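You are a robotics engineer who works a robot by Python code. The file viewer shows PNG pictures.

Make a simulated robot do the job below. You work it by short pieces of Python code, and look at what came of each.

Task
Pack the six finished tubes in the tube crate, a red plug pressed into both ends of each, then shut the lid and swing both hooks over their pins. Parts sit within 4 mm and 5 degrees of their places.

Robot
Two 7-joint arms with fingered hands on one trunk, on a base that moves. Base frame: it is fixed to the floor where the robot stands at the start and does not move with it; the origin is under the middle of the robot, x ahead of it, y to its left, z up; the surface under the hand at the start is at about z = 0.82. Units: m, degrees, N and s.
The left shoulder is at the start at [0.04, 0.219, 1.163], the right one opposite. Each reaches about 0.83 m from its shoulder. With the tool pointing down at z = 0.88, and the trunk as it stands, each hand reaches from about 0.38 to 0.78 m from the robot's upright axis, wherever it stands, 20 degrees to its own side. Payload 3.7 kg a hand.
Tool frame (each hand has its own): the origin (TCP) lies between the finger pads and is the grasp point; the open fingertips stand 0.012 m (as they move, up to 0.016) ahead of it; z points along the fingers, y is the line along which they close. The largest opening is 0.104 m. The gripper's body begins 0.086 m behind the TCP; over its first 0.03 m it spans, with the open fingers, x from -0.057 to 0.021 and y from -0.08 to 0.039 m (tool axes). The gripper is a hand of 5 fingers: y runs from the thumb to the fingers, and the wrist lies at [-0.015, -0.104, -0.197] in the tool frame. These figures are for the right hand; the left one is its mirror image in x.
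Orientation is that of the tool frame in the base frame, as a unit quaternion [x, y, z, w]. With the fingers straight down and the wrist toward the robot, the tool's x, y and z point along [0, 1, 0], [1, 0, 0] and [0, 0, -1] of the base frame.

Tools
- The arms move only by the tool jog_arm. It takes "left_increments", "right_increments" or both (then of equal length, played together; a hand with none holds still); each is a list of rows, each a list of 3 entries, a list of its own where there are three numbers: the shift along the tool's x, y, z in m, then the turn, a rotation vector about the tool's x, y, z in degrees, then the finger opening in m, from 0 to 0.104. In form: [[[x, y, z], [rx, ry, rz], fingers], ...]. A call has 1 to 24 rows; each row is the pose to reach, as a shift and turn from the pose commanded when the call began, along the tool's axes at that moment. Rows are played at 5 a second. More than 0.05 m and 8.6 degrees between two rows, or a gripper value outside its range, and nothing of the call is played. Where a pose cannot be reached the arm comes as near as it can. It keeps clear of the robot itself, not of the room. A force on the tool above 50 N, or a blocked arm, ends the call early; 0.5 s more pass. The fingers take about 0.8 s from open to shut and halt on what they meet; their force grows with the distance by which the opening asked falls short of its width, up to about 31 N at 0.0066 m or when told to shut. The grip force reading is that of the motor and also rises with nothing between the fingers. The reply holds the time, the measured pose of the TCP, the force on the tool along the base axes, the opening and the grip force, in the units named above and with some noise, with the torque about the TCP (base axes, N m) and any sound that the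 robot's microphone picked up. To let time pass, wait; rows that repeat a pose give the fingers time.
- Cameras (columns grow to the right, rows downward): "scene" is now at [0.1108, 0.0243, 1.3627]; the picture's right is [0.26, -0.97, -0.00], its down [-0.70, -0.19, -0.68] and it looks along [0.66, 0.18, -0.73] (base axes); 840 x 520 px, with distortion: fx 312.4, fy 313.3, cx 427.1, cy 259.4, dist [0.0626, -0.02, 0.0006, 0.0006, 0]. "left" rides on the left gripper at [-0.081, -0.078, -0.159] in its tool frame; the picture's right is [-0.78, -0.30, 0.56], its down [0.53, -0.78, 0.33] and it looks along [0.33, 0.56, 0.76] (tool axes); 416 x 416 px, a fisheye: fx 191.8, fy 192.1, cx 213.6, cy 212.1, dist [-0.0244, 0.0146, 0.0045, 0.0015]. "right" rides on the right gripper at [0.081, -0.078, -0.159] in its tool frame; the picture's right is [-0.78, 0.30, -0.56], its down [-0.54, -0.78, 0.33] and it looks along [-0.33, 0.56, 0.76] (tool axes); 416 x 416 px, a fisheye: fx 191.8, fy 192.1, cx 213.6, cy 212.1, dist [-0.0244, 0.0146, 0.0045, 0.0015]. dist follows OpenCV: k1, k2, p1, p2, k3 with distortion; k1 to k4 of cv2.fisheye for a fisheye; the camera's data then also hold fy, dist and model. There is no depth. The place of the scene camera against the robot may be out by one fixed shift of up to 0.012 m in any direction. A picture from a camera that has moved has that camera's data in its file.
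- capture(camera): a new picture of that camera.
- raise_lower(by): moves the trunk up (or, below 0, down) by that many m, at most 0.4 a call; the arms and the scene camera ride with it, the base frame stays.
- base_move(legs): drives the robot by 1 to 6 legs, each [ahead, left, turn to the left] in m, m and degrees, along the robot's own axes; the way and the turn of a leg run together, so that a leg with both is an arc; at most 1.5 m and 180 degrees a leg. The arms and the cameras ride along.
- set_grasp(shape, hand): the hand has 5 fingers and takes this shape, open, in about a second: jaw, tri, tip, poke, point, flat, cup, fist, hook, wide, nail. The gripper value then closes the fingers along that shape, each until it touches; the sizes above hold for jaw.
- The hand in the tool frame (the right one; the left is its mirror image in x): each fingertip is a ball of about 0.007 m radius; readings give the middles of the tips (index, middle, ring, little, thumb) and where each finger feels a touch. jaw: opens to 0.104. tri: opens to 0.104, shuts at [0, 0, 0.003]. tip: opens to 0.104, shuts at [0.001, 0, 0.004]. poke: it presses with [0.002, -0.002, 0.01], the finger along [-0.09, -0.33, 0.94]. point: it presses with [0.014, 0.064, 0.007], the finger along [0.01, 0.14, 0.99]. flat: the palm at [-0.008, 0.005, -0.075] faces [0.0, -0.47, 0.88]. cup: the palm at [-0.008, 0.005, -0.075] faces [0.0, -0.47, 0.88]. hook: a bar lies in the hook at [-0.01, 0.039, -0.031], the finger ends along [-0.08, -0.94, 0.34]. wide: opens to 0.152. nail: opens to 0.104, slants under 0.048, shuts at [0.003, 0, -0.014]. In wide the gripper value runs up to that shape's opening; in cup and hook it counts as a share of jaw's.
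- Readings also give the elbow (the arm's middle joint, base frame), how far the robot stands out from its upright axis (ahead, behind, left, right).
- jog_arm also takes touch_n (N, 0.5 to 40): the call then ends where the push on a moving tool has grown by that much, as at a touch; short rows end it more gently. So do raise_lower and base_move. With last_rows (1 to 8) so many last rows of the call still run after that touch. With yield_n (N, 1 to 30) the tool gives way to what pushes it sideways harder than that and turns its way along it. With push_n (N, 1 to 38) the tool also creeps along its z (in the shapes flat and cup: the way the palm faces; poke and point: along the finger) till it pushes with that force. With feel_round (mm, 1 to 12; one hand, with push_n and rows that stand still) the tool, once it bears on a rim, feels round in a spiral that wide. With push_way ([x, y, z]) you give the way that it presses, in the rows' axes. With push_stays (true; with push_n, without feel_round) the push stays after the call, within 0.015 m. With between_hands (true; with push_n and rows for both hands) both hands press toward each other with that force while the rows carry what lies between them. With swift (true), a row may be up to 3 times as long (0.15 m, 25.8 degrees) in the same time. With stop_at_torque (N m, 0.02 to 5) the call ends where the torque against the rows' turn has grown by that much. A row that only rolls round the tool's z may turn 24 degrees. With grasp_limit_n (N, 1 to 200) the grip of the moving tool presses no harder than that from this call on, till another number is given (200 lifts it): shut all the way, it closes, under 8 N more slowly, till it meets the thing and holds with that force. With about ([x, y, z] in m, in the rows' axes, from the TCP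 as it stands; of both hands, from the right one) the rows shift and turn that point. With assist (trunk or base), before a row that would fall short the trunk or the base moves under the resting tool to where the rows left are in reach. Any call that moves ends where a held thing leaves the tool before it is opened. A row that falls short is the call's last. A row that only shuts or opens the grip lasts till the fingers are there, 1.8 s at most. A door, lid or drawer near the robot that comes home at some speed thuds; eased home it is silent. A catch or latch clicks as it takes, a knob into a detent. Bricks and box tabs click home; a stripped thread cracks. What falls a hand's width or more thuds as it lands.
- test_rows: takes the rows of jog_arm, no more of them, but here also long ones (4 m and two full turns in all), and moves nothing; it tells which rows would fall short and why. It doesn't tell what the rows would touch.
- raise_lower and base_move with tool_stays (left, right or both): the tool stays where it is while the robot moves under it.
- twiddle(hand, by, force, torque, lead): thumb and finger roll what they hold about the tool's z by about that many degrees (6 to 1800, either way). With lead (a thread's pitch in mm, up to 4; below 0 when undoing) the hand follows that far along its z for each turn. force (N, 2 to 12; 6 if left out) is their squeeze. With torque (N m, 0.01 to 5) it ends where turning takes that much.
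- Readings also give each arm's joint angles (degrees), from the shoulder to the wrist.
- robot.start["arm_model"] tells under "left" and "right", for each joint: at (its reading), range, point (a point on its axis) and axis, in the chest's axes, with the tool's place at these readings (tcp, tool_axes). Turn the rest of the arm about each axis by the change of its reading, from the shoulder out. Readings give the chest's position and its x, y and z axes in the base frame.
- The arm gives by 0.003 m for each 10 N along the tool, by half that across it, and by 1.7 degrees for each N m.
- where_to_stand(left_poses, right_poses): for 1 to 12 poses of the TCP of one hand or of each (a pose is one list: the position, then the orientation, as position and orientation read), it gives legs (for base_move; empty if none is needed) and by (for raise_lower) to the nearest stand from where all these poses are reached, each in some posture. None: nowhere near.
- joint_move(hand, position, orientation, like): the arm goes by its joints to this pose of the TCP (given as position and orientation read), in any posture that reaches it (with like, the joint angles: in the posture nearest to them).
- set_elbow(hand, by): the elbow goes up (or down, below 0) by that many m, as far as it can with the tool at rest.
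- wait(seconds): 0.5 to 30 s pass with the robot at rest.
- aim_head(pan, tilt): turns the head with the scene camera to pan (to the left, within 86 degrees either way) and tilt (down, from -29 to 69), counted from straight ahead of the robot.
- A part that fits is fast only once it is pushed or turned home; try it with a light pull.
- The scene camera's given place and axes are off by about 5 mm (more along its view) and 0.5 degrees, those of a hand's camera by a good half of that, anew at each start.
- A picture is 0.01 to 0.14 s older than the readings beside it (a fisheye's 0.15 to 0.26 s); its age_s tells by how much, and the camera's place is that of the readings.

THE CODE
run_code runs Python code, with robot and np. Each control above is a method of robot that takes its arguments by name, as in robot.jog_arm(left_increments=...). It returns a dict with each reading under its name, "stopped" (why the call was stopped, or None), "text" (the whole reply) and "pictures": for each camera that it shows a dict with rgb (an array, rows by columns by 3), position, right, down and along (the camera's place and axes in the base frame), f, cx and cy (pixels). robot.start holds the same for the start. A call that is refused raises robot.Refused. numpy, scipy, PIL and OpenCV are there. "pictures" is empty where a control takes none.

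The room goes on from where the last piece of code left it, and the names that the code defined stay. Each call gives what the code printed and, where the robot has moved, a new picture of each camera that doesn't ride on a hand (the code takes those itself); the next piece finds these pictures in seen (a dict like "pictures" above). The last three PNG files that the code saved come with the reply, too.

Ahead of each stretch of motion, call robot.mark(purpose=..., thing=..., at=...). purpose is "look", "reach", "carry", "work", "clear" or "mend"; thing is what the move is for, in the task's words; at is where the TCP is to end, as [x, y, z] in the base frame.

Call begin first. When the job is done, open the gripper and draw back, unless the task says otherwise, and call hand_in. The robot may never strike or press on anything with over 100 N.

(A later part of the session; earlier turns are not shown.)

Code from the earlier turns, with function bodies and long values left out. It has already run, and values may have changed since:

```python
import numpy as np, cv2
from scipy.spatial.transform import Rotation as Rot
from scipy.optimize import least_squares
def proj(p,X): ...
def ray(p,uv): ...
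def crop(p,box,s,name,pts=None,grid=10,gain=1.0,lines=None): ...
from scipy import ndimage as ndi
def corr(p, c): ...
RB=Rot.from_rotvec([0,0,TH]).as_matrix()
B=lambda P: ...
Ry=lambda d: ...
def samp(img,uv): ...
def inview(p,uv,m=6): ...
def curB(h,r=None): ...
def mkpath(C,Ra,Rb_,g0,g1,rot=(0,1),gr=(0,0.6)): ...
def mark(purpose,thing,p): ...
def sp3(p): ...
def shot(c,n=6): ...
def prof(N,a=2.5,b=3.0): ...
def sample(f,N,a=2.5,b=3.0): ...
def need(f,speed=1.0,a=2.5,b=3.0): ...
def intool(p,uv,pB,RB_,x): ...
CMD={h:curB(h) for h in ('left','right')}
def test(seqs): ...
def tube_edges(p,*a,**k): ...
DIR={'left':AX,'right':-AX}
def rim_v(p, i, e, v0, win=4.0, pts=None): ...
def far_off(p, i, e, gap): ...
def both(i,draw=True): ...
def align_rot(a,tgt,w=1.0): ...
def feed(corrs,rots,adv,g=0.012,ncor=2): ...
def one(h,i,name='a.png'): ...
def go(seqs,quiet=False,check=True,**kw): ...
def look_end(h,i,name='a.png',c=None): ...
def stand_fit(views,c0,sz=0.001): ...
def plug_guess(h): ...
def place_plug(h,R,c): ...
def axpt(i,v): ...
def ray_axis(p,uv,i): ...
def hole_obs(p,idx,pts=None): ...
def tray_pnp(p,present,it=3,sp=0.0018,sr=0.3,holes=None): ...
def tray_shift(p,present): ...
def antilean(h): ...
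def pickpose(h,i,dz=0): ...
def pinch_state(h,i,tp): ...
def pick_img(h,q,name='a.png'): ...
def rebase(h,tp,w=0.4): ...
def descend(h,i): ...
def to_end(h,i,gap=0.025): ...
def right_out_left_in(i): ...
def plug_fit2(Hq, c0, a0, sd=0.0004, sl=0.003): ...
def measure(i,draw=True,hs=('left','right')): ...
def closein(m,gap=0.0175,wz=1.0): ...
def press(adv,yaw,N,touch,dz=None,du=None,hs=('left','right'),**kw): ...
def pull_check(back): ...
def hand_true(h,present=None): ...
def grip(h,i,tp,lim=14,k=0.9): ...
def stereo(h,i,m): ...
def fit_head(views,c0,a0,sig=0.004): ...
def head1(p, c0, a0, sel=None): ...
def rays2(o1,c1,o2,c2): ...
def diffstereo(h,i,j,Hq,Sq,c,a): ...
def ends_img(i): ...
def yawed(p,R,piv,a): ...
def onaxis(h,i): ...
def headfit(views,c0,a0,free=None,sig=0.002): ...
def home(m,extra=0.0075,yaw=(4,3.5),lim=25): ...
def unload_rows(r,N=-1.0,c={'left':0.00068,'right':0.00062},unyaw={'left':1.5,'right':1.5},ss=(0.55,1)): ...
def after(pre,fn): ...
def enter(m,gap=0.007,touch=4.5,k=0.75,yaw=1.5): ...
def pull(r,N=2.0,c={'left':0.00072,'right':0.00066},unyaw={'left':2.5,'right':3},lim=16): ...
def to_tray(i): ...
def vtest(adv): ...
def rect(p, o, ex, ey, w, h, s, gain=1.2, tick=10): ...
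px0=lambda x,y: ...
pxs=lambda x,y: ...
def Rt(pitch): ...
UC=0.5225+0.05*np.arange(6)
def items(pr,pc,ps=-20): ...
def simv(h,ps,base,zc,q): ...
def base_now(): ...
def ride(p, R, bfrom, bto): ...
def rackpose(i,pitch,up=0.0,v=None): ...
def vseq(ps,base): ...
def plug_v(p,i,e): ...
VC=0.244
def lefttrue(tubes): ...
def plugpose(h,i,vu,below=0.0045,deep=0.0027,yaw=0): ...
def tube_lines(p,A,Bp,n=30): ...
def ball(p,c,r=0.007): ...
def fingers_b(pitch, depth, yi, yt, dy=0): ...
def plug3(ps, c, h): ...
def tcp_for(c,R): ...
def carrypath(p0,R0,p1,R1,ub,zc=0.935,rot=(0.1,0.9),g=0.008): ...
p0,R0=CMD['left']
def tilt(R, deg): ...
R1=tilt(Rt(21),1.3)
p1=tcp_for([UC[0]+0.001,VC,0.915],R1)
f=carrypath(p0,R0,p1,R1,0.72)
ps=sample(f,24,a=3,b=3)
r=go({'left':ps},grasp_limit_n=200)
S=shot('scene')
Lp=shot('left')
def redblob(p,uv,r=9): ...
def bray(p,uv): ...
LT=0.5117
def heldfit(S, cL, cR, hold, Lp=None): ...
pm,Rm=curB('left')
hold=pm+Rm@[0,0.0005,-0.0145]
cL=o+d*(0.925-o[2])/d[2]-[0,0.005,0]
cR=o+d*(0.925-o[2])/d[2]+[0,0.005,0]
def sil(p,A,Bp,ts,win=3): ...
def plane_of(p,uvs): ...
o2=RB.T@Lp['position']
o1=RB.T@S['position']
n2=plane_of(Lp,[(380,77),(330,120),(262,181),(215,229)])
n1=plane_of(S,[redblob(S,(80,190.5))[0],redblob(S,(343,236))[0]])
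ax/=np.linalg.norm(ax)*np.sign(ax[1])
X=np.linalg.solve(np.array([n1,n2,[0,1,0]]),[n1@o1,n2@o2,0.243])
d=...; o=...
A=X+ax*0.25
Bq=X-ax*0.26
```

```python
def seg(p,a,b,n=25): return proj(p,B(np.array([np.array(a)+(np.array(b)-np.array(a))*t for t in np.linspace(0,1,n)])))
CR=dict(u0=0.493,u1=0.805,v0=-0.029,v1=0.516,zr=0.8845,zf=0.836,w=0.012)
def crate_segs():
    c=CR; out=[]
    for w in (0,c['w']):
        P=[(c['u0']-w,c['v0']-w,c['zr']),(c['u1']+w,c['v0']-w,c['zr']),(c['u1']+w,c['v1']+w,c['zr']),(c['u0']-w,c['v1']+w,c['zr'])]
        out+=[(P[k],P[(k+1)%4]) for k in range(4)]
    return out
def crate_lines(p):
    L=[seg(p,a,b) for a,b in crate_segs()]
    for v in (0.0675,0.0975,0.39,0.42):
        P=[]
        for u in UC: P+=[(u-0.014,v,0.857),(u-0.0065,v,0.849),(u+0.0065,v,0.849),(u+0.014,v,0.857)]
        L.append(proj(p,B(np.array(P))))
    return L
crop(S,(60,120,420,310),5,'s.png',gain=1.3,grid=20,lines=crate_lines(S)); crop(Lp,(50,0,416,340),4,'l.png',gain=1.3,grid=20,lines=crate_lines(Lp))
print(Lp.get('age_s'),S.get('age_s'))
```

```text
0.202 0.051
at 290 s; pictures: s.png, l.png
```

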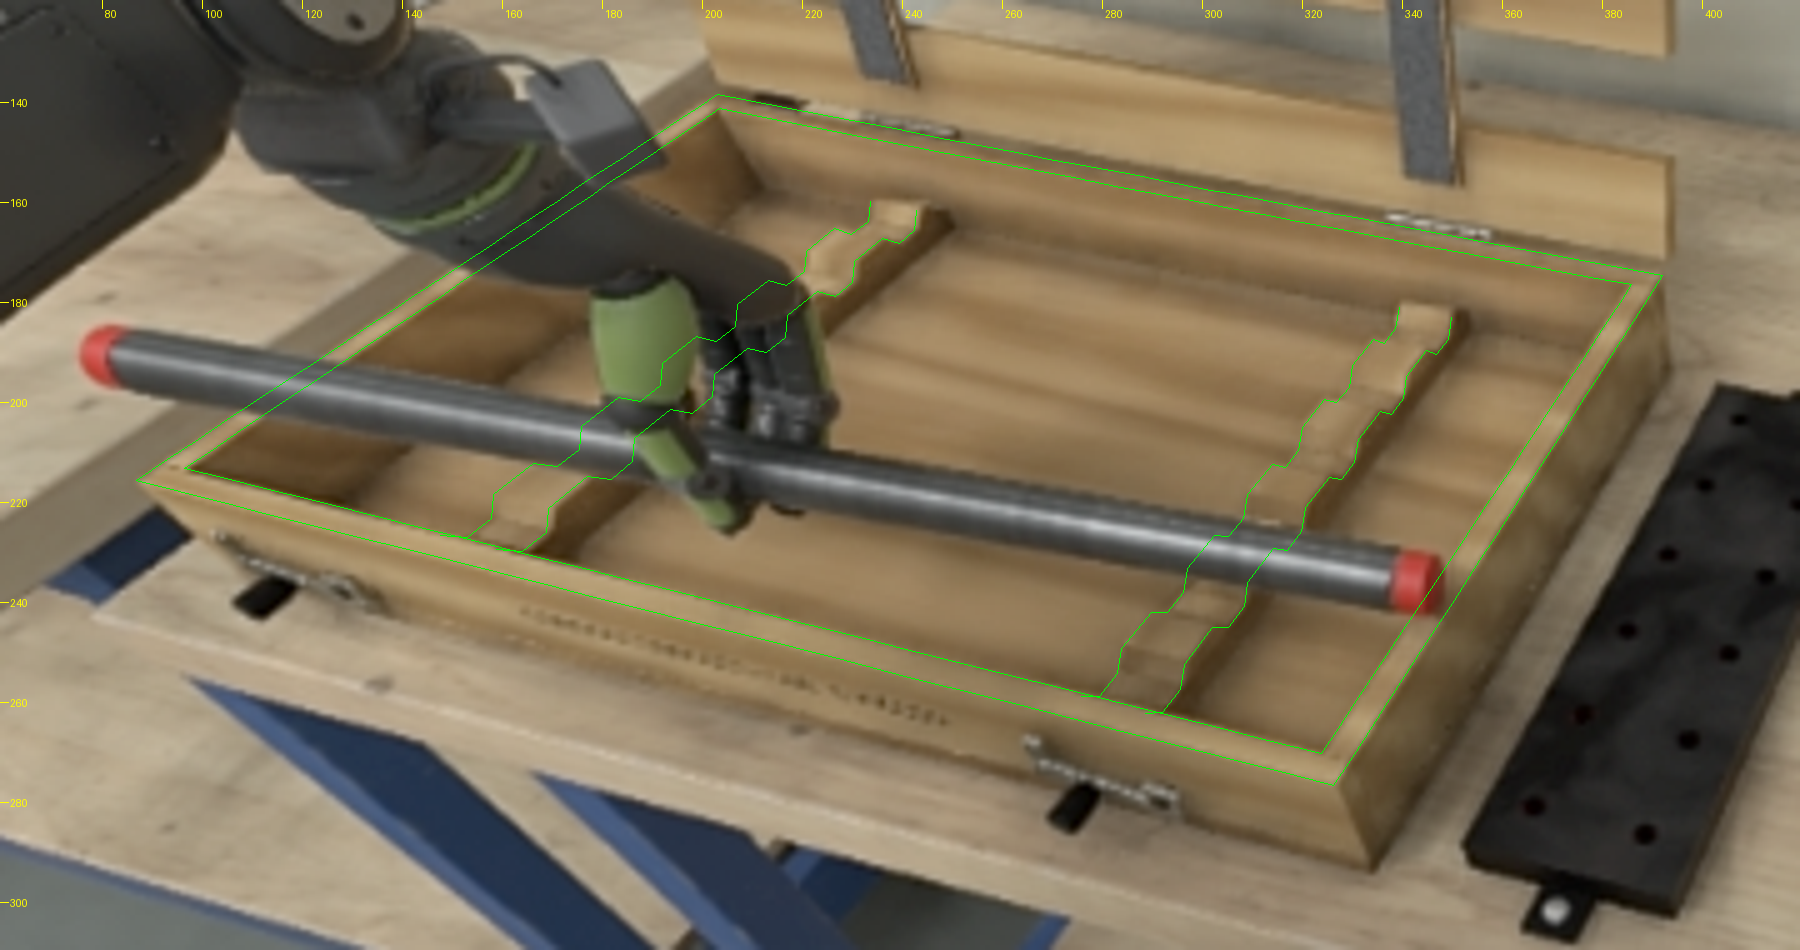

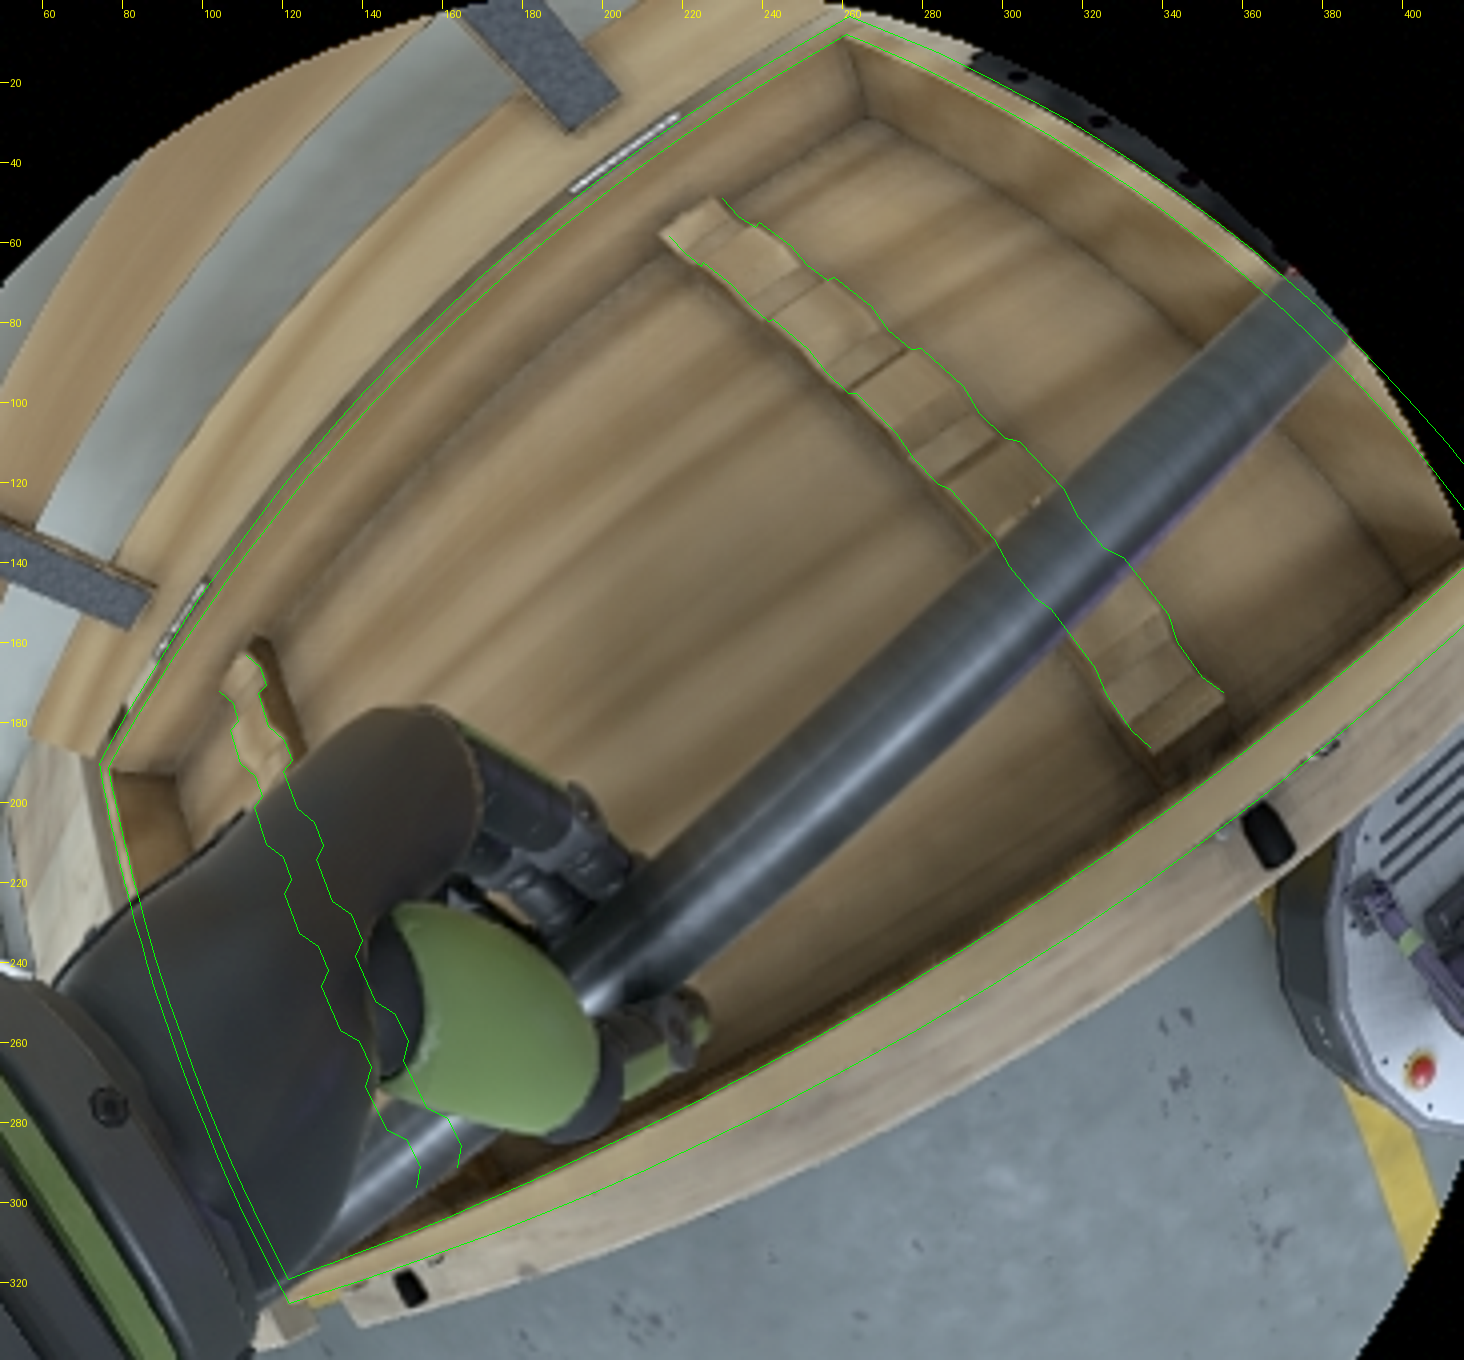

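```python
def prof_edge(p,uv,nn,feat,win,sign=0,half=2):
    sp=sp3(p); tg=np.array([nn[1],-nn[0]]); s=np.arange(-win-1.5,win+1.51,0.1)
    G=uv+s[:,None,None]*nn+np.arange(-half,half+.1,1)[None,:,None]*tg
    C=np.stack([samp(sp[k],G).mean(1) for k in range(3)],1); f=feat(C)
    g=np.gradient(ndi.gaussian_filter1d(f,5))*10; gg=np.abs(g) if sign==0 else g*sign
    k=np.argmax(gg[15:-15])+15
    if k<=15 or k>=len(s)-16: return None
    return uv+nn*s[k],gg[k],C[max(k-15,0)],C[min(k+15,len(s)-1)]
def crate_pnp(p,sp_=0.002,sr=0.25,segs=None):
    y=np.zeros(6); segs=crate_segs() if segs is None else segs
    for it in range(2):
        q=corr(p,y); E=[]
        for a,b in segs:
            a=np.array(a); b=np.array(b); n=int(np.linalg.norm(b-a)/0.012)
            for t in np.linspace(0.04,0.96,n):
                X=a+(b-a)*t; uv,uv2=proj(q,B(np.array([X,X+(b-a)*0.003])))
                if not inview(q,uv): continue
                tg=(uv2-uv)/np.linalg.norm(uv2-uv); nn=np.array([-tg[1],tg[0]])
                e=prof_edge(p,uv,nn,lambda C:C.mean(1),1.6 if it==0 else 1.1)
                if e is None or e[1]<7: continue
                if min(e[2][0]/e[2][2],e[3][0]/e[3][2])<1.15 or max(e[2][0]/e[2][1],e[3][0]/e[3][1])>1.7: continue
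                E.append(np.r_[X,e[0],nn])
        E=np.array(E)
        def res(y):
            r=((proj(corr(p,y),B(E[:,:3]))-E[:,3:5])*E[:,5:7]).sum(1)/0.4
            return np.r_[np.sign(r)*np.sqrt(np.log1p(r*r))*0.6,y[:3]/sp_,y[3:]/np.radians(sr)]
        y=least_squares(res,y,x_scale=0.001).x
    return corr(p,y),y,len(E)
def axis_of(x): return np.array([x[3],1,x[4]])/np.linalg.norm([x[3],1,x[4]])
def tube_obs(p,x,win,ts):
    c=x[:3]; ax=axis_of(x); o=RB.T@p['position']; out=[]
    w=o-c; w=w-ax*(w@ax); D=np.linalg.norm(w); w/=D; n=np.cross(ax,w)
    for t in ts:
        for sg in (1,-1):
            q=c+ax*t+0.0125*(w*0.0125/D+sg*n*np.sqrt(1-(0.0125/D)**2))
            uv,uv2,uvc=proj(p,B(np.array([q,q+ax*0.002,c+ax*t])))
            if not inview(p,uv): continue
            tg=(uv2-uv)/np.linalg.norm(uv2-uv); nn=np.array([-tg[1],tg[0]]); nn*=np.sign(nn@(uv-uvc))
            e=prof_edge(p,uv,nn,lambda C:C[:,0]-C[:,2],win,1)
            if e is None or e[1]<4 or e[3][0]<1.15*e[3][2] or e[3][0]>1.7*e[3][1]: continue
            out.append(np.r_[RB.T@ray(p,e[0]),sg,t])
    return np.array(out).reshape(-1,5)
def tube_res(p,x,E):
    c=x[:3]; ax=axis_of(x); o=RB.T@p['position']
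    w=o-c; w=w-ax*(w@ax); w/=np.linalg.norm(w); n0=np.cross(ax,w)
    n=np.cross(E[:,:3],ax); n/=np.linalg.norm(n,axis=1)[:,None]; n*=np.sign(n@n0)[:,None]
    d=n@(o-c); rng=np.linalg.norm(c+E[:,4:5]*ax-o,axis=1)
    return (d-E[:,3]*0.0125)/rng*p['f']
def tubefit(S,Lp,x,ends=(1,1),hold=None,wins=(5,2.5,1.5)):
    x=np.array(x,float); o=RB.T@S['position']
    for win in wins:
        EL=tube_obs(Lp,x,win,np.linspace(-0.245,-0.02,40)) if Lp is not None else np.zeros((0,5))
        ES=tube_obs(S,x,min(win,2.5),np.r_[np.linspace(-0.24,-0.04,20),np.linspace(0.06,0.24,18)])
        ax=axis_of(x); H=[]
        for sg,ok in zip((1,-1),ends):
            if ok:
                c,n=head1(S,x[:3]+sg*ax*LT/2,-sg*ax); H.append((sg,(c-o)/np.linalg.norm(c-o),n))
        def res(x):
            r=np.r_[tube_res(Lp,x,EL)/0.6 if len(EL) else [],tube_res(S,x,ES)/0.5 if len(ES) else []]; r=np.sign(r)*np.sqrt(np.log1p(r*r))*0.6
            ax=axis_of(x); rr=[]
            for sg,d,n in H:
                w=x[:3]+sg*ax*LT/2-o; rr+=list((w/np.linalg.norm(w)-d)*S['f']/0.3)
            if hold is not None:
                w=hold-x[:3]; rr+=list((w-ax*(w@ax))/0.002)
            return np.r_[r,rr]
        s=least_squares(res,x,x_scale=0.001); x=s.x
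    ax=axis_of(x)
    print('centre',x[:3].round(4),'yaw %.2f tilt %.2f'%tuple(np.degrees([-x[3],x[4]])),'L face',(x[:3]+ax*0.26685).round(4),'R face',(x[:3]-ax*0.26685).round(4),'n',len(EL),len(ES),[h[2] for h in H],'res',s.fun[-9:].round(1))
    return x
Sq,y,n=crate_pnp(S); print(y[:3]*1000,np.degrees(y[3:]),n)
Lq,y2,n=crate_pnp(Lp); print(y2[:3]*1000,np.degrees(y2[3:]),n)
x0=np.array([0.535,0.243,0.921,-0.135,0.075])
xa=tubefit(S,Lp,x0); xb=tubefit(Sq,Lq,x0); xc=tubefit(Sq,Lp,x0)
ax=axis_of(xb)
crop(Lp,(110,50,416,330),5,'l.png',gain=1.4,lines=tube_lines(Lq,xb[:3]+ax*LT/2,xb[:3]-ax*LT/2))
crop(S,(60,160,380,290),6,'s.png',gain=1.3,grid=20,lines=crate_lines(Sq)+tube_lines(Sq,xb[:3]+ax*LT/2,xb[:3]-ax*LT/2))
```

```text
[-0.5458 -1.1907  1.0175] [-0.1817 -0.0381  0.1855] 229
[-0.8974  0.2213 -0.4001] [0.069  0.1228 0.1884] 139
centre [0.5363 0.2424 0.9203] yaw 7.46 tilt 4.06 L face [0.5019 0.5064 0.939 ] R face [ 0.5707 -0.0215  0.9015] n 51 75 [47, 0] res [ 0.   0.4 -0.1 -0.5  0.2  0.1 -0.  -0.2 -0.2]
centre [0.5366 0.2423 0.9206] yaw 7.27 tilt 4.12 L face [0.5031 0.5064 0.9396] R face [ 0.5701 -0.0217  0.9016] n 52 75 [46, 0] res [ 0.   0.4 -0.1 -0.5  0.2  0.1 -0.1 -0.2 -0.2]
centre [0.5366 0.2424 0.9205] yaw 7.32 tilt 4.16 L face [0.5029 0.5064 0.9396] R face [ 0.5704 -0.0216  0.9013] n 51 75 [47, 0] res [ 0.   0.5 -0.  -0.7  0.3  0.1 -0.  -0.2 -0.2]
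at 290 s; pictures: l.png, s.png
```

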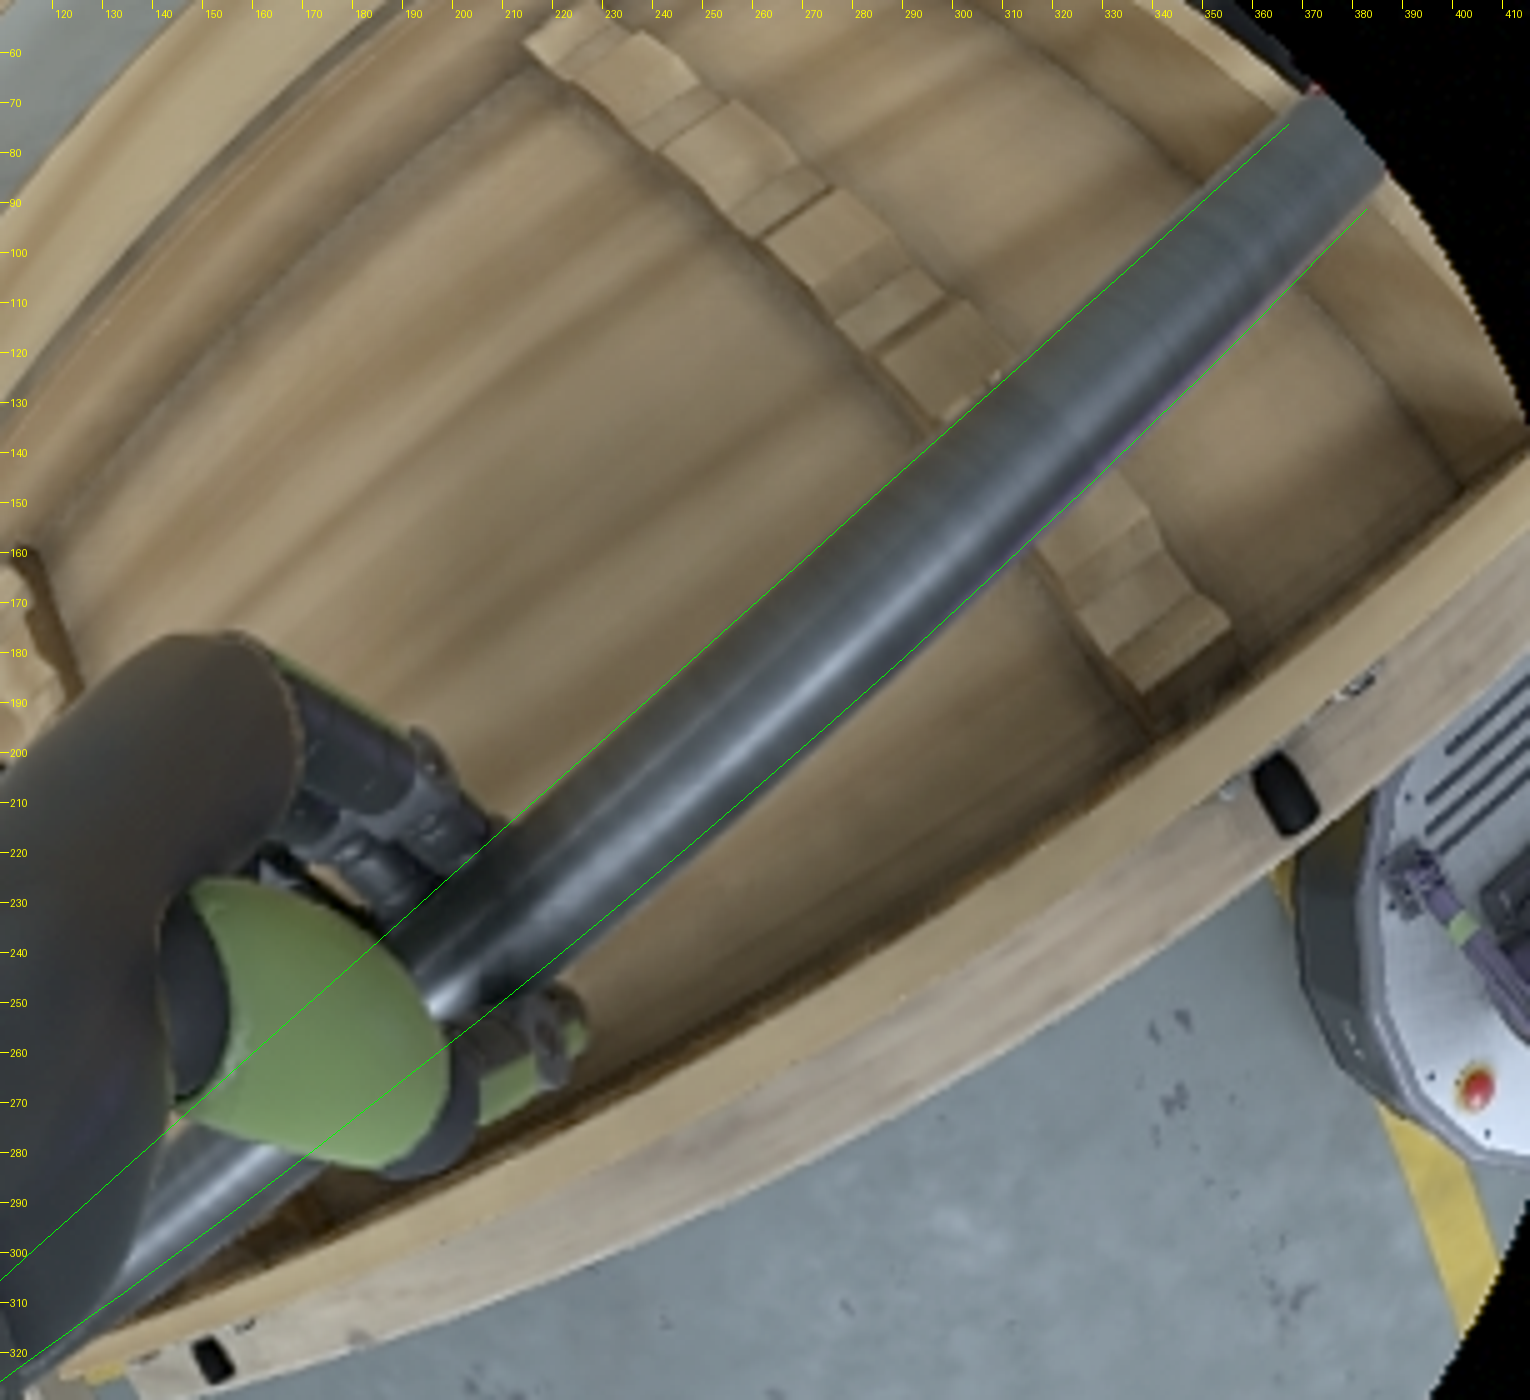

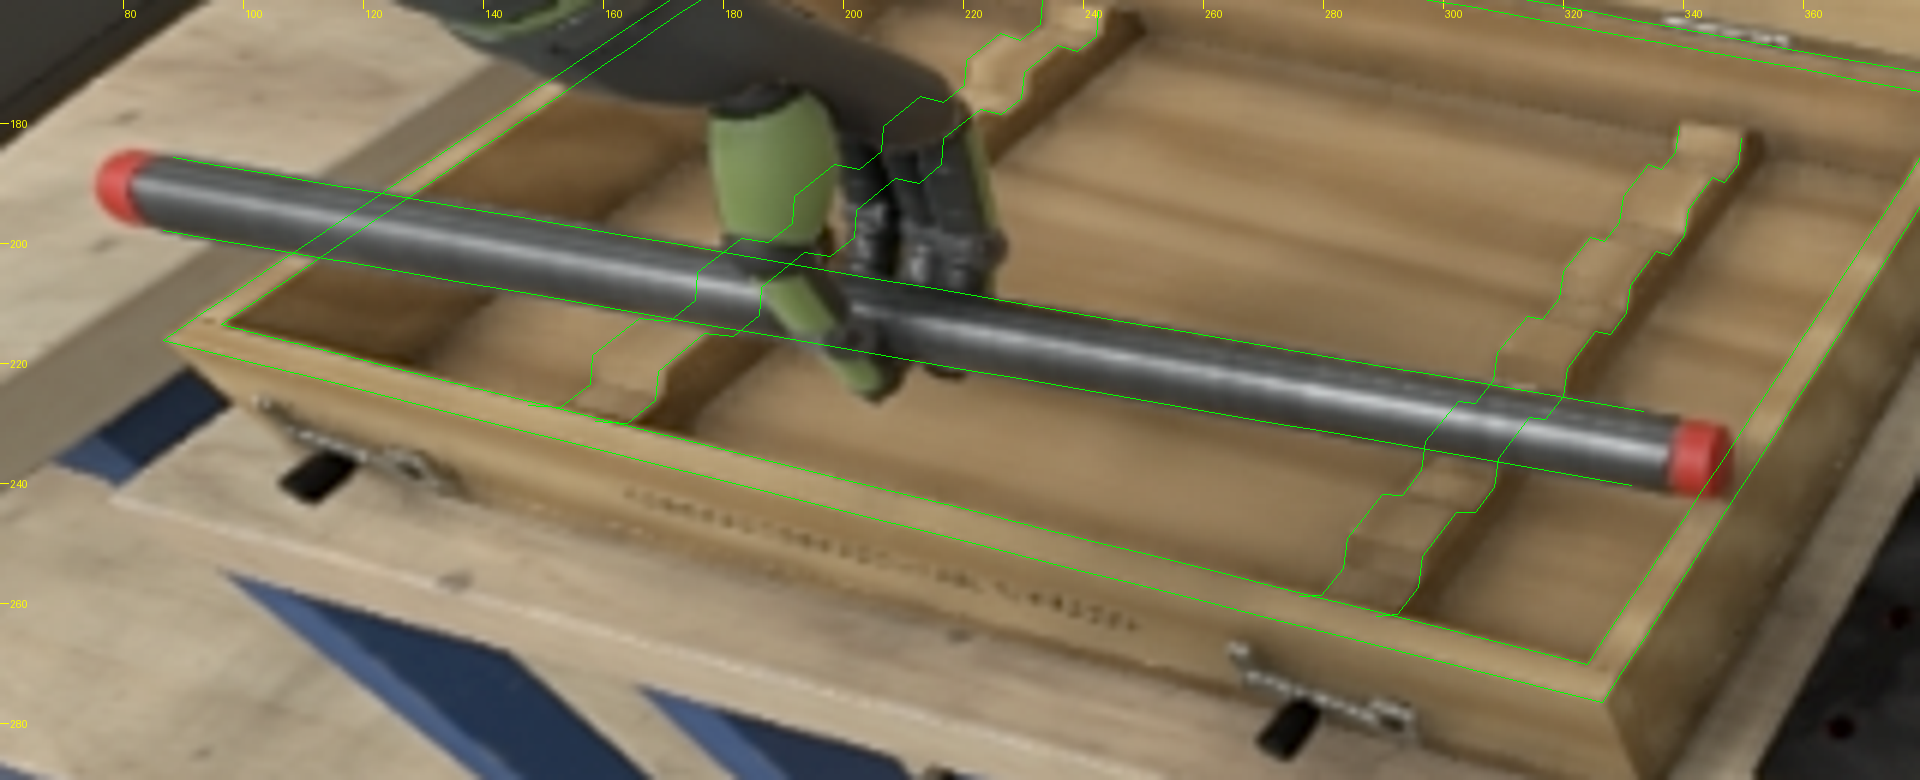

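```python
def blob_head(S,uv,sg,ax,rng):
    c,n=redblob(S,uv); o,d=bray(S,c); c0=o+d*rng-sg*ax*0.0055
    for k in range(2): c0,n=head1(S,c0,-sg*ax)
    return (c0-o)/np.linalg.norm(c0-o),n,c0
def findplug(S,X,r=9):
    uv=proj(S,B(X))[0]
    for k in range(3): uv,n=redblob(S,uv,r)
    return uv,n
def tubefit(S,Lp,x,ends=(1,1),hold=None,wins=(5,2.5,1.5,1.5),r=9,quiet=False):
    x=np.array(x,float); o=RB.T@S['position']; UV={}
    for sg,ok in zip((1,-1),ends):
        if ok: UV[sg]=findplug(S,x[:3]+sg*axis_of(x)*0.261,r)[0]
    for win in wins:
        EL=tube_obs(Lp,x,win,np.r_[np.linspace(-0.245,-0.02,40),np.linspace(0.05,0.16,8)]) if Lp is not None else np.zeros((0,5))
        ES=tube_obs(S,x,min(win,2.5),np.r_[np.linspace(-0.24,-0.04,20),np.linspace(0.06,0.24,18)])
        ax=axis_of(x); H=[]
        for sg,uv in UV.items():
            d,n,c=blob_head(S,uv,sg,ax,np.linalg.norm(x[:3]+sg*ax*0.261-o)); H.append((sg,d,n))
        def res(x):
            r=np.r_[tube_res(Lp,x,EL)/0.6 if len(EL) else [],tube_res(S,x,ES)/0.5 if len(ES) else []]; r=np.sign(r)*np.sqrt(np.log1p(r*r))*0.5
            ax=axis_of(x); rr=[]
            for sg,d,n in H:
                w=x[:3]+sg*ax*LT/2-o; rr+=list((w/np.linalg.norm(w)-d)*S['f']/0.3)
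            if hold is not None:
                w=hold-x[:3]; rr+=list((w-ax*(w@ax))/0.002)
            return np.r_[r,rr]
        s=least_squares(res,x,x_scale=0.001); x=s.x
    ax=axis_of(x)
    if not quiet:
        print('centre',x[:3].round(4),'yaw %.2f tilt %.2f'%tuple(np.degrees([-x[3],x[4]])),'L face',(x[:3]+ax*0.26685).round(4),'R face',(x[:3]-ax*0.26685).round(4),'n',len(EL),len(ES),[h[2] for h in H],'res',s.fun[len(EL)+len(ES):].round(1),
          'rms',[round(float(np.median(np.abs(tube_res(p,x,E)))),2) for p,E in ((Lp,EL),(S,ES)) if len(E)])
    return x
xb=tubefit(Sq,Lq,xb); xa=tubefit(S,Lp,xb); xc=tubefit(Sq,None,xb,hold=hold)
ax=axis_of(xb); print('in tool',Rm.T@(xb[:3]-pm),Rm.T@ax)
crop(Lp,(110,50,416,330),5,'l.png',gain=1.4,lines=tube_lines(Lq,xb[:3]+ax*LT/2,xb[:3]-ax*LT/2))
crop(S,(60,160,380,290),6,'s.png',gain=1.3,grid=20,lines=crate_lines(Sq)+tube_lines(Sq,xb[:3]+ax*LT/2,xb[:3]-ax*LT/2))
```

```text
centre [0.5353 0.2257 0.9235] yaw 8.39 tilt 5.42 L face [0.4968 0.4886 0.9483] R face [ 0.5738 -0.0372  0.8986] n 55 75 [47, 60] res [-0.4  0.2  0.1 -0.2 -0.2 -0.3] rms [0.05, 0.21]
centre [0.5351 0.2257 0.9231] yaw 8.63 tilt 5.40 L face [0.4955 0.4884 0.9479] R face [ 0.5747 -0.037   0.8983] n 63 75 [47, 60] res [-0.6  0.3  0.2  0.2 -0.3 -0. ] rms [0.89, 0.23]
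centre [0.535  0.2254 0.9238] yaw 8.26 tilt 5.31 L face [0.4971 0.4884 0.9482] R face [ 0.573  -0.0376  0.8994] n 0 75 [48, 61] res [-0.1 -0.  -0.1 -0.4 -0.  -0.4 -0.4 -0.  -0.6] rms [0.22]
in tool [-0.017   0.0041 -0.0157] [ 0.9858 -0.1679 -0.0082]
at 290 s; pictures: l.png, s.png
```

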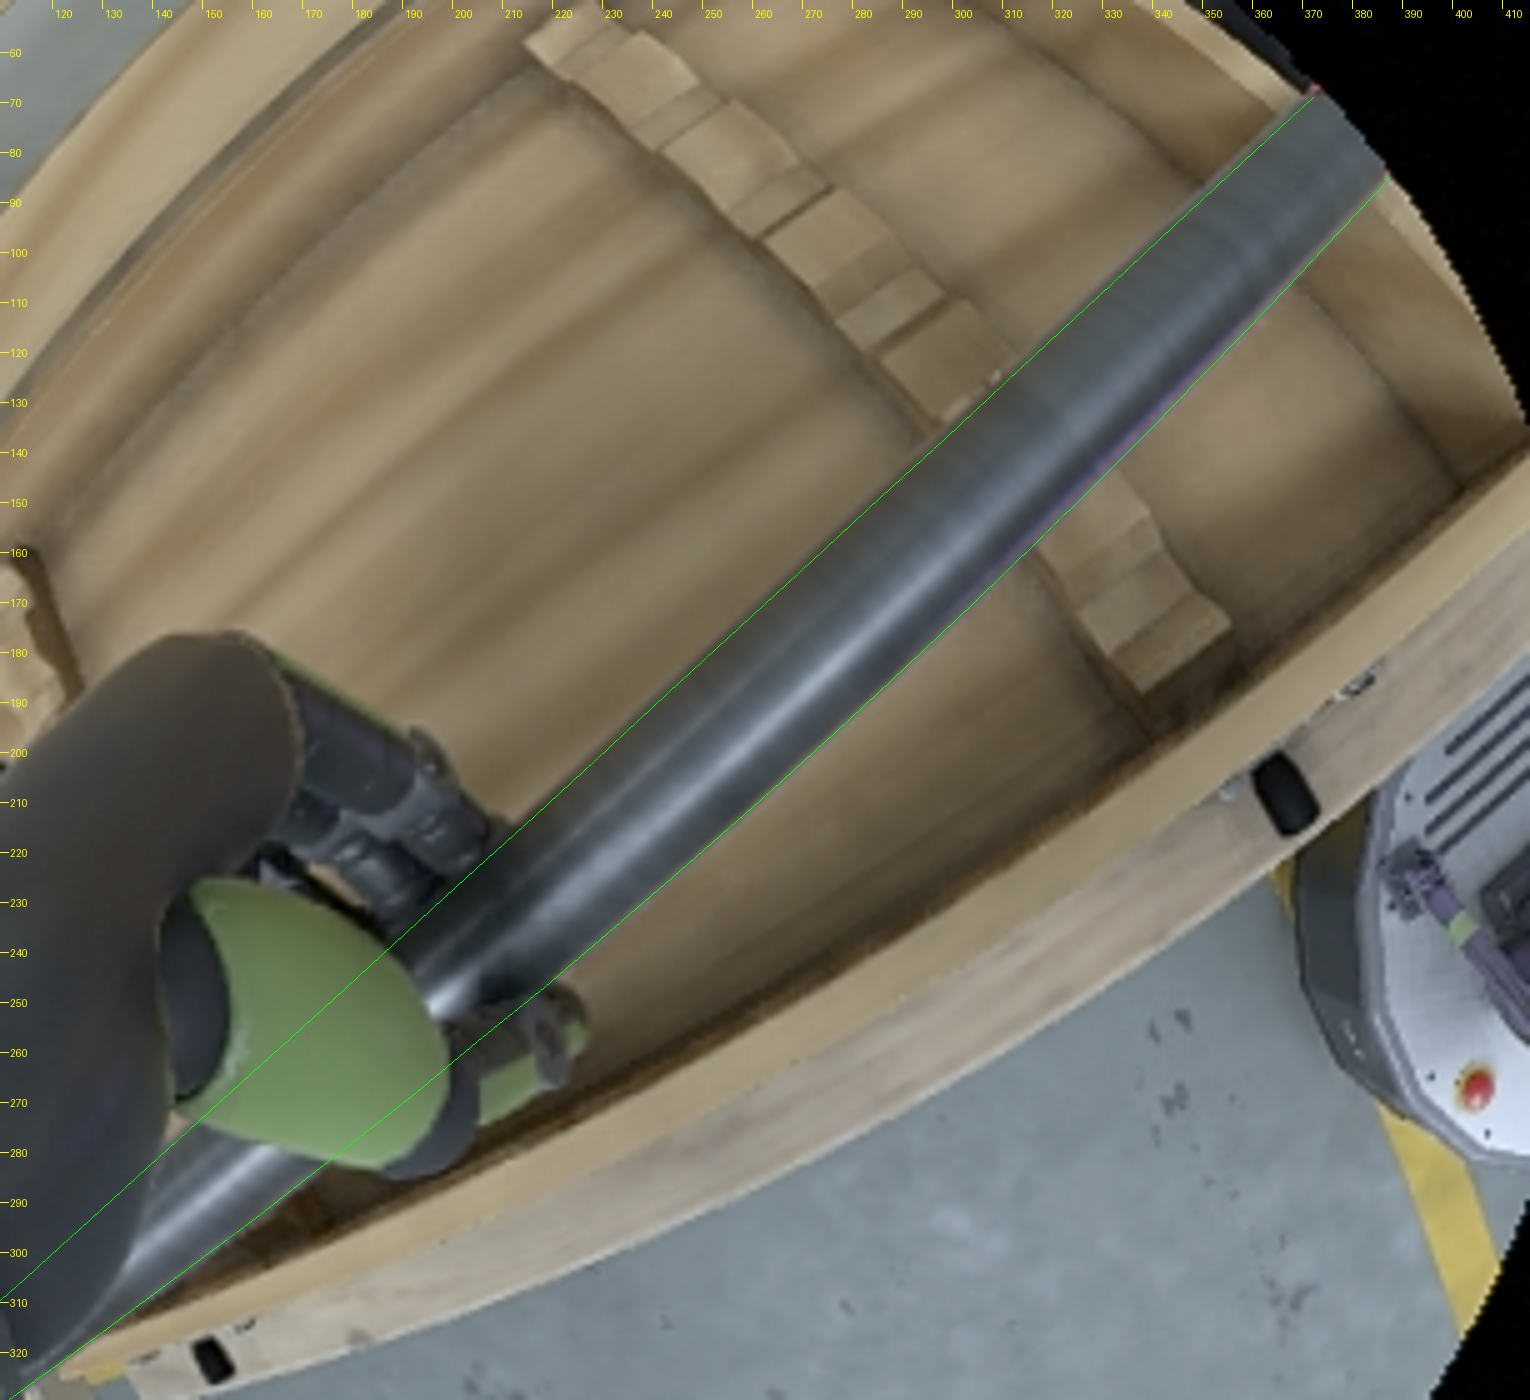

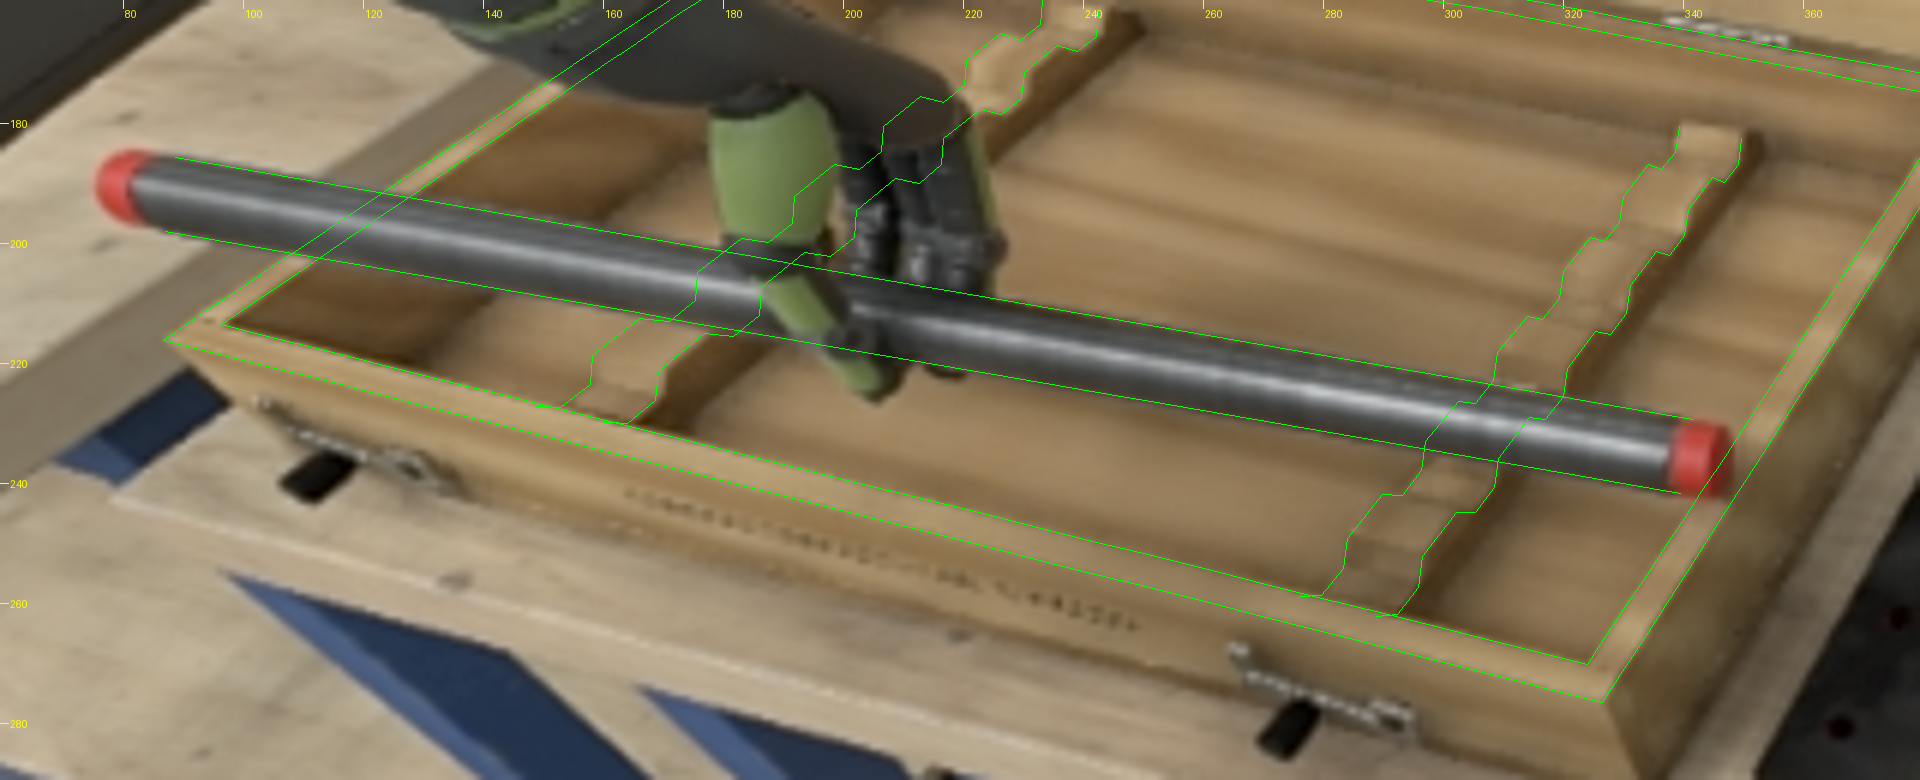

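```python
def align(x,ctarget,extra_pitch=0,yaw=0.0,tl=0.0):
    # hand pose (as a command) that brings the fitted tube x to ctarget, along v
    pm,Rm=curB('left'); pc,Rc=CMD['left']; ax=axis_of(x); t=axis_of([0,0,0,-np.radians(yaw),np.radians(tl)])
    k=np.cross(ax,t); Q=Rot.from_rotvec(k/np.linalg.norm(k)*np.arcsin(np.linalg.norm(k))).as_matrix()
    Q=Ry(extra_pitch)@Q
    pn=np.array(ctarget)+Q@(pm-x[:3])
    return pn+(pc-pm),Q@Rc,pn
def line(h,p1,R1,g,n,p0=None,R0=None):
    p0=CMD[h][0] if p0 is None else p0; R0=CMD[h][1] if R0 is None else R0
    return sample(mkpath([p0,p1],R0,R1,g,g),n,a=2,b=2)
p1,R1,pn=align(xb,[UC[0]+0.004,0.2325,0.917]); print(p1,pn,R1,CMD['left'][0]-curB('left')[0])
mark('carry','tube 1',p1)
r=go({'left':line('left',p1,R1,0.008,7)+[(p1,R1,0.008)]})
print(r['left_fingertips'])
def look_tube(x0,pics=True):
    global S,Lp,Sq,Lq
    S=shot('scene'); Lp=shot('left'); Sq,y,n=crate_pnp(S); Lq,y2,n2=crate_pnp(Lp); print('cam corr',(y[:3]*1000).round(1),(y2[:3]*1000).round(1),np.degrees(y2[3:]).round(2))
    x=tubefit(Sq,Lq,x0,wins=(9,5,2.5,1.5,1.5),r=12); ax=axis_of(x); pm,Rm=curB('left'); print('in tool',(Rm.T@(x[:3]-pm)).round(4),(Rm.T@ax).round(3))
    if pics:
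        crop(Lp,(110,50,416,330),4,'l.png',gain=1.4,lines=tube_lines(Lq,x[:3]+ax*LT/2,x[:3]-ax*LT/2))
        crop(S,(60,130,400,300),5,'s.png',gain=1.3,grid=20,lines=tube_lines(Sq,x[:3]+ax*LT/2,x[:3]-ax*LT/2))
    return x
x=look_tube([UC[0]+0.004,0.2325,0.917,0,0])
```

```text
[0.5151 0.2478 0.9014] [0.5196 0.2498 0.9027] [[ 0.1489  0.9218 -0.3578]
 [ 0.9862 -0.1648 -0.0142]
 [-0.072  -0.3508 -0.9337]] [-0.0045 -0.002  -0.0013]
  L p[0.5209 0.248  0.9037] F[  0.3   0.7 -18.6] T[0.03 0.15 0.09] gap 0.0103 gf 11.0 elbow[0.23 0.16 1.14] q[ 68  76 -67  59  95 -77 -28]
  t 291.4 chest z 1.158 stopped: None ['left_touch: [[-0.0089, 0.018, -0.0063], [0.0107, 0.0084, -0.001], [0.0259, 0.0072, -0.0045], [0.042, 0.0058, -0.0122], [-0.0034, -0.0069, -0.006]]', "left joints allow a turn about the tool's z of: [30.0, -140.0]"]
[[-0.0057, 0.0159, 0.0046], [0.011, 0.0102, 0.0039], [0.0274, 0.009, 0.0005], [0.0429, 0.0108, -0.0119], [-0.0051, -0.0088, 0.0022]]
cam corr [-0.4 -1.   1.2] [0.3 0.4 0.2] [0.14 0.06 0.19]
code180:4: RuntimeWarning: invalid value encountered in scalar divide
  return np.array([x0+(w*xx).sum()/w.sum(),y0+(w*yy).sum()/w.sum()]),w.sum()
Traceback (most recent call last):
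  File "code185", line 18, in look_tube
    x=tubefit(Sq,Lq,x0,wins=(9,5,2.5,1.5,1.5),r=12); ax=axis_of(x); pm,Rm=curB('left'); print('in tool',(Rm.T@(x[:3]-pm)).round(4),(Rm.T@ax).round(3))
  File "code184", line 12, in tubefit
    if ok: UV[sg]=findplug(S,x[:3]+sg*axis_of(x)*0.261,r)[0]
                  ~~~~~~~~^^^^^^^^^^^^^^^^^^^^^^^^^^^^^^^
  File "code184", line 7, in findplug
    for k in range(3): uv,n=redblob(S,uv,r)
                            ~~~~~~~^^^^^^^^
  File "code180", line 2, in redblob
    x0,y0=int(uv[0])-r,int(uv[1])-r; a=p['rgb'][y0:y0+2*r+1,x0:x0+2*r+1].astype(float)
          ~~~^^^^^^^
ValueError: cannot convert float NaN to integer
at 291 s; pictures: scene
```

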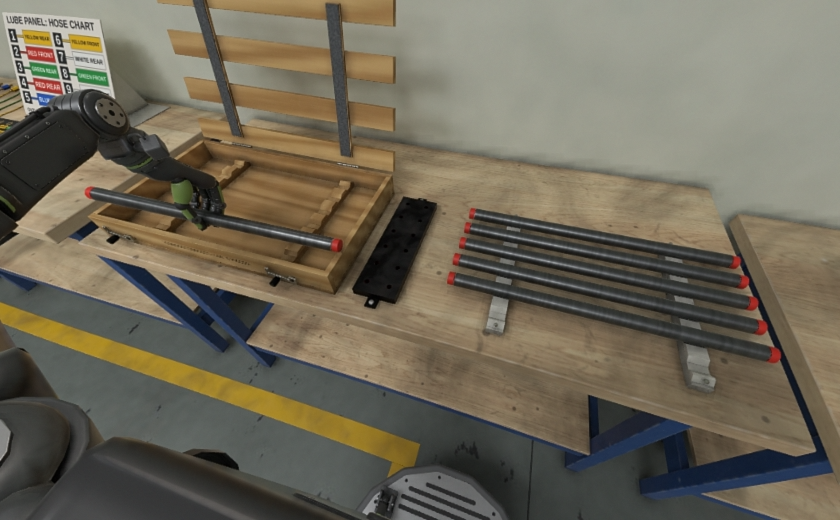

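```python
def ends_guess(S,uvL,uvR,hold):
    o,dl=bray(S,redblob(S,uvL)[0]); o,dr=bray(S,redblob(S,uvR)[0])
    def res(t):
        A=o+dl*t[0]; Bq=o+dr*t[1]; ax=(A-Bq)/np.linalg.norm(A-Bq); w=hold-A; w=w-ax*(w@ax)
        return np.r_[(np.linalg.norm(A-Bq)-0.5227)/0.001,w/0.002]
    t=least_squares(res,[(hold[2]-o[2])/dl[2],(hold[2]-o[2])/dr[2]],x_scale=0.001).x
    A=o+dl*t[0]; Bq=o+dr*t[1]; d=(A-Bq); return np.r_[(A+Bq)/2,d[0]/d[1],d[2]/d[1]]
pm,Rm=curB('left'); x0=ends_guess(Sq,(89,192),(336,245),pm+Rm@[0,0.001,-0.0155]); print(x0)
x=look_tube(x0)
```

```text
[ 0.5284  0.2342  0.9162 -0.0925  0.0915]
cam corr [-0.4 -1.1  1.1] [0.3 0.4 0.3] [0.14 0.08 0.19]
centre [0.528  0.2295 0.9171] yaw 4.18 tilt 3.76 L face [0.5086 0.4951 0.9345] R face [ 0.5473 -0.0361  0.8997] n 70 73 [46, 78] res [-0.5  0.2 -0.  -0.2 -0.1 -0.2] rms [0.22, 0.24]
in tool [-0.018   0.0047 -0.015 ] [ 0.967 -0.254 -0.037]
at 291 s; pictures: l.png, s.png
```

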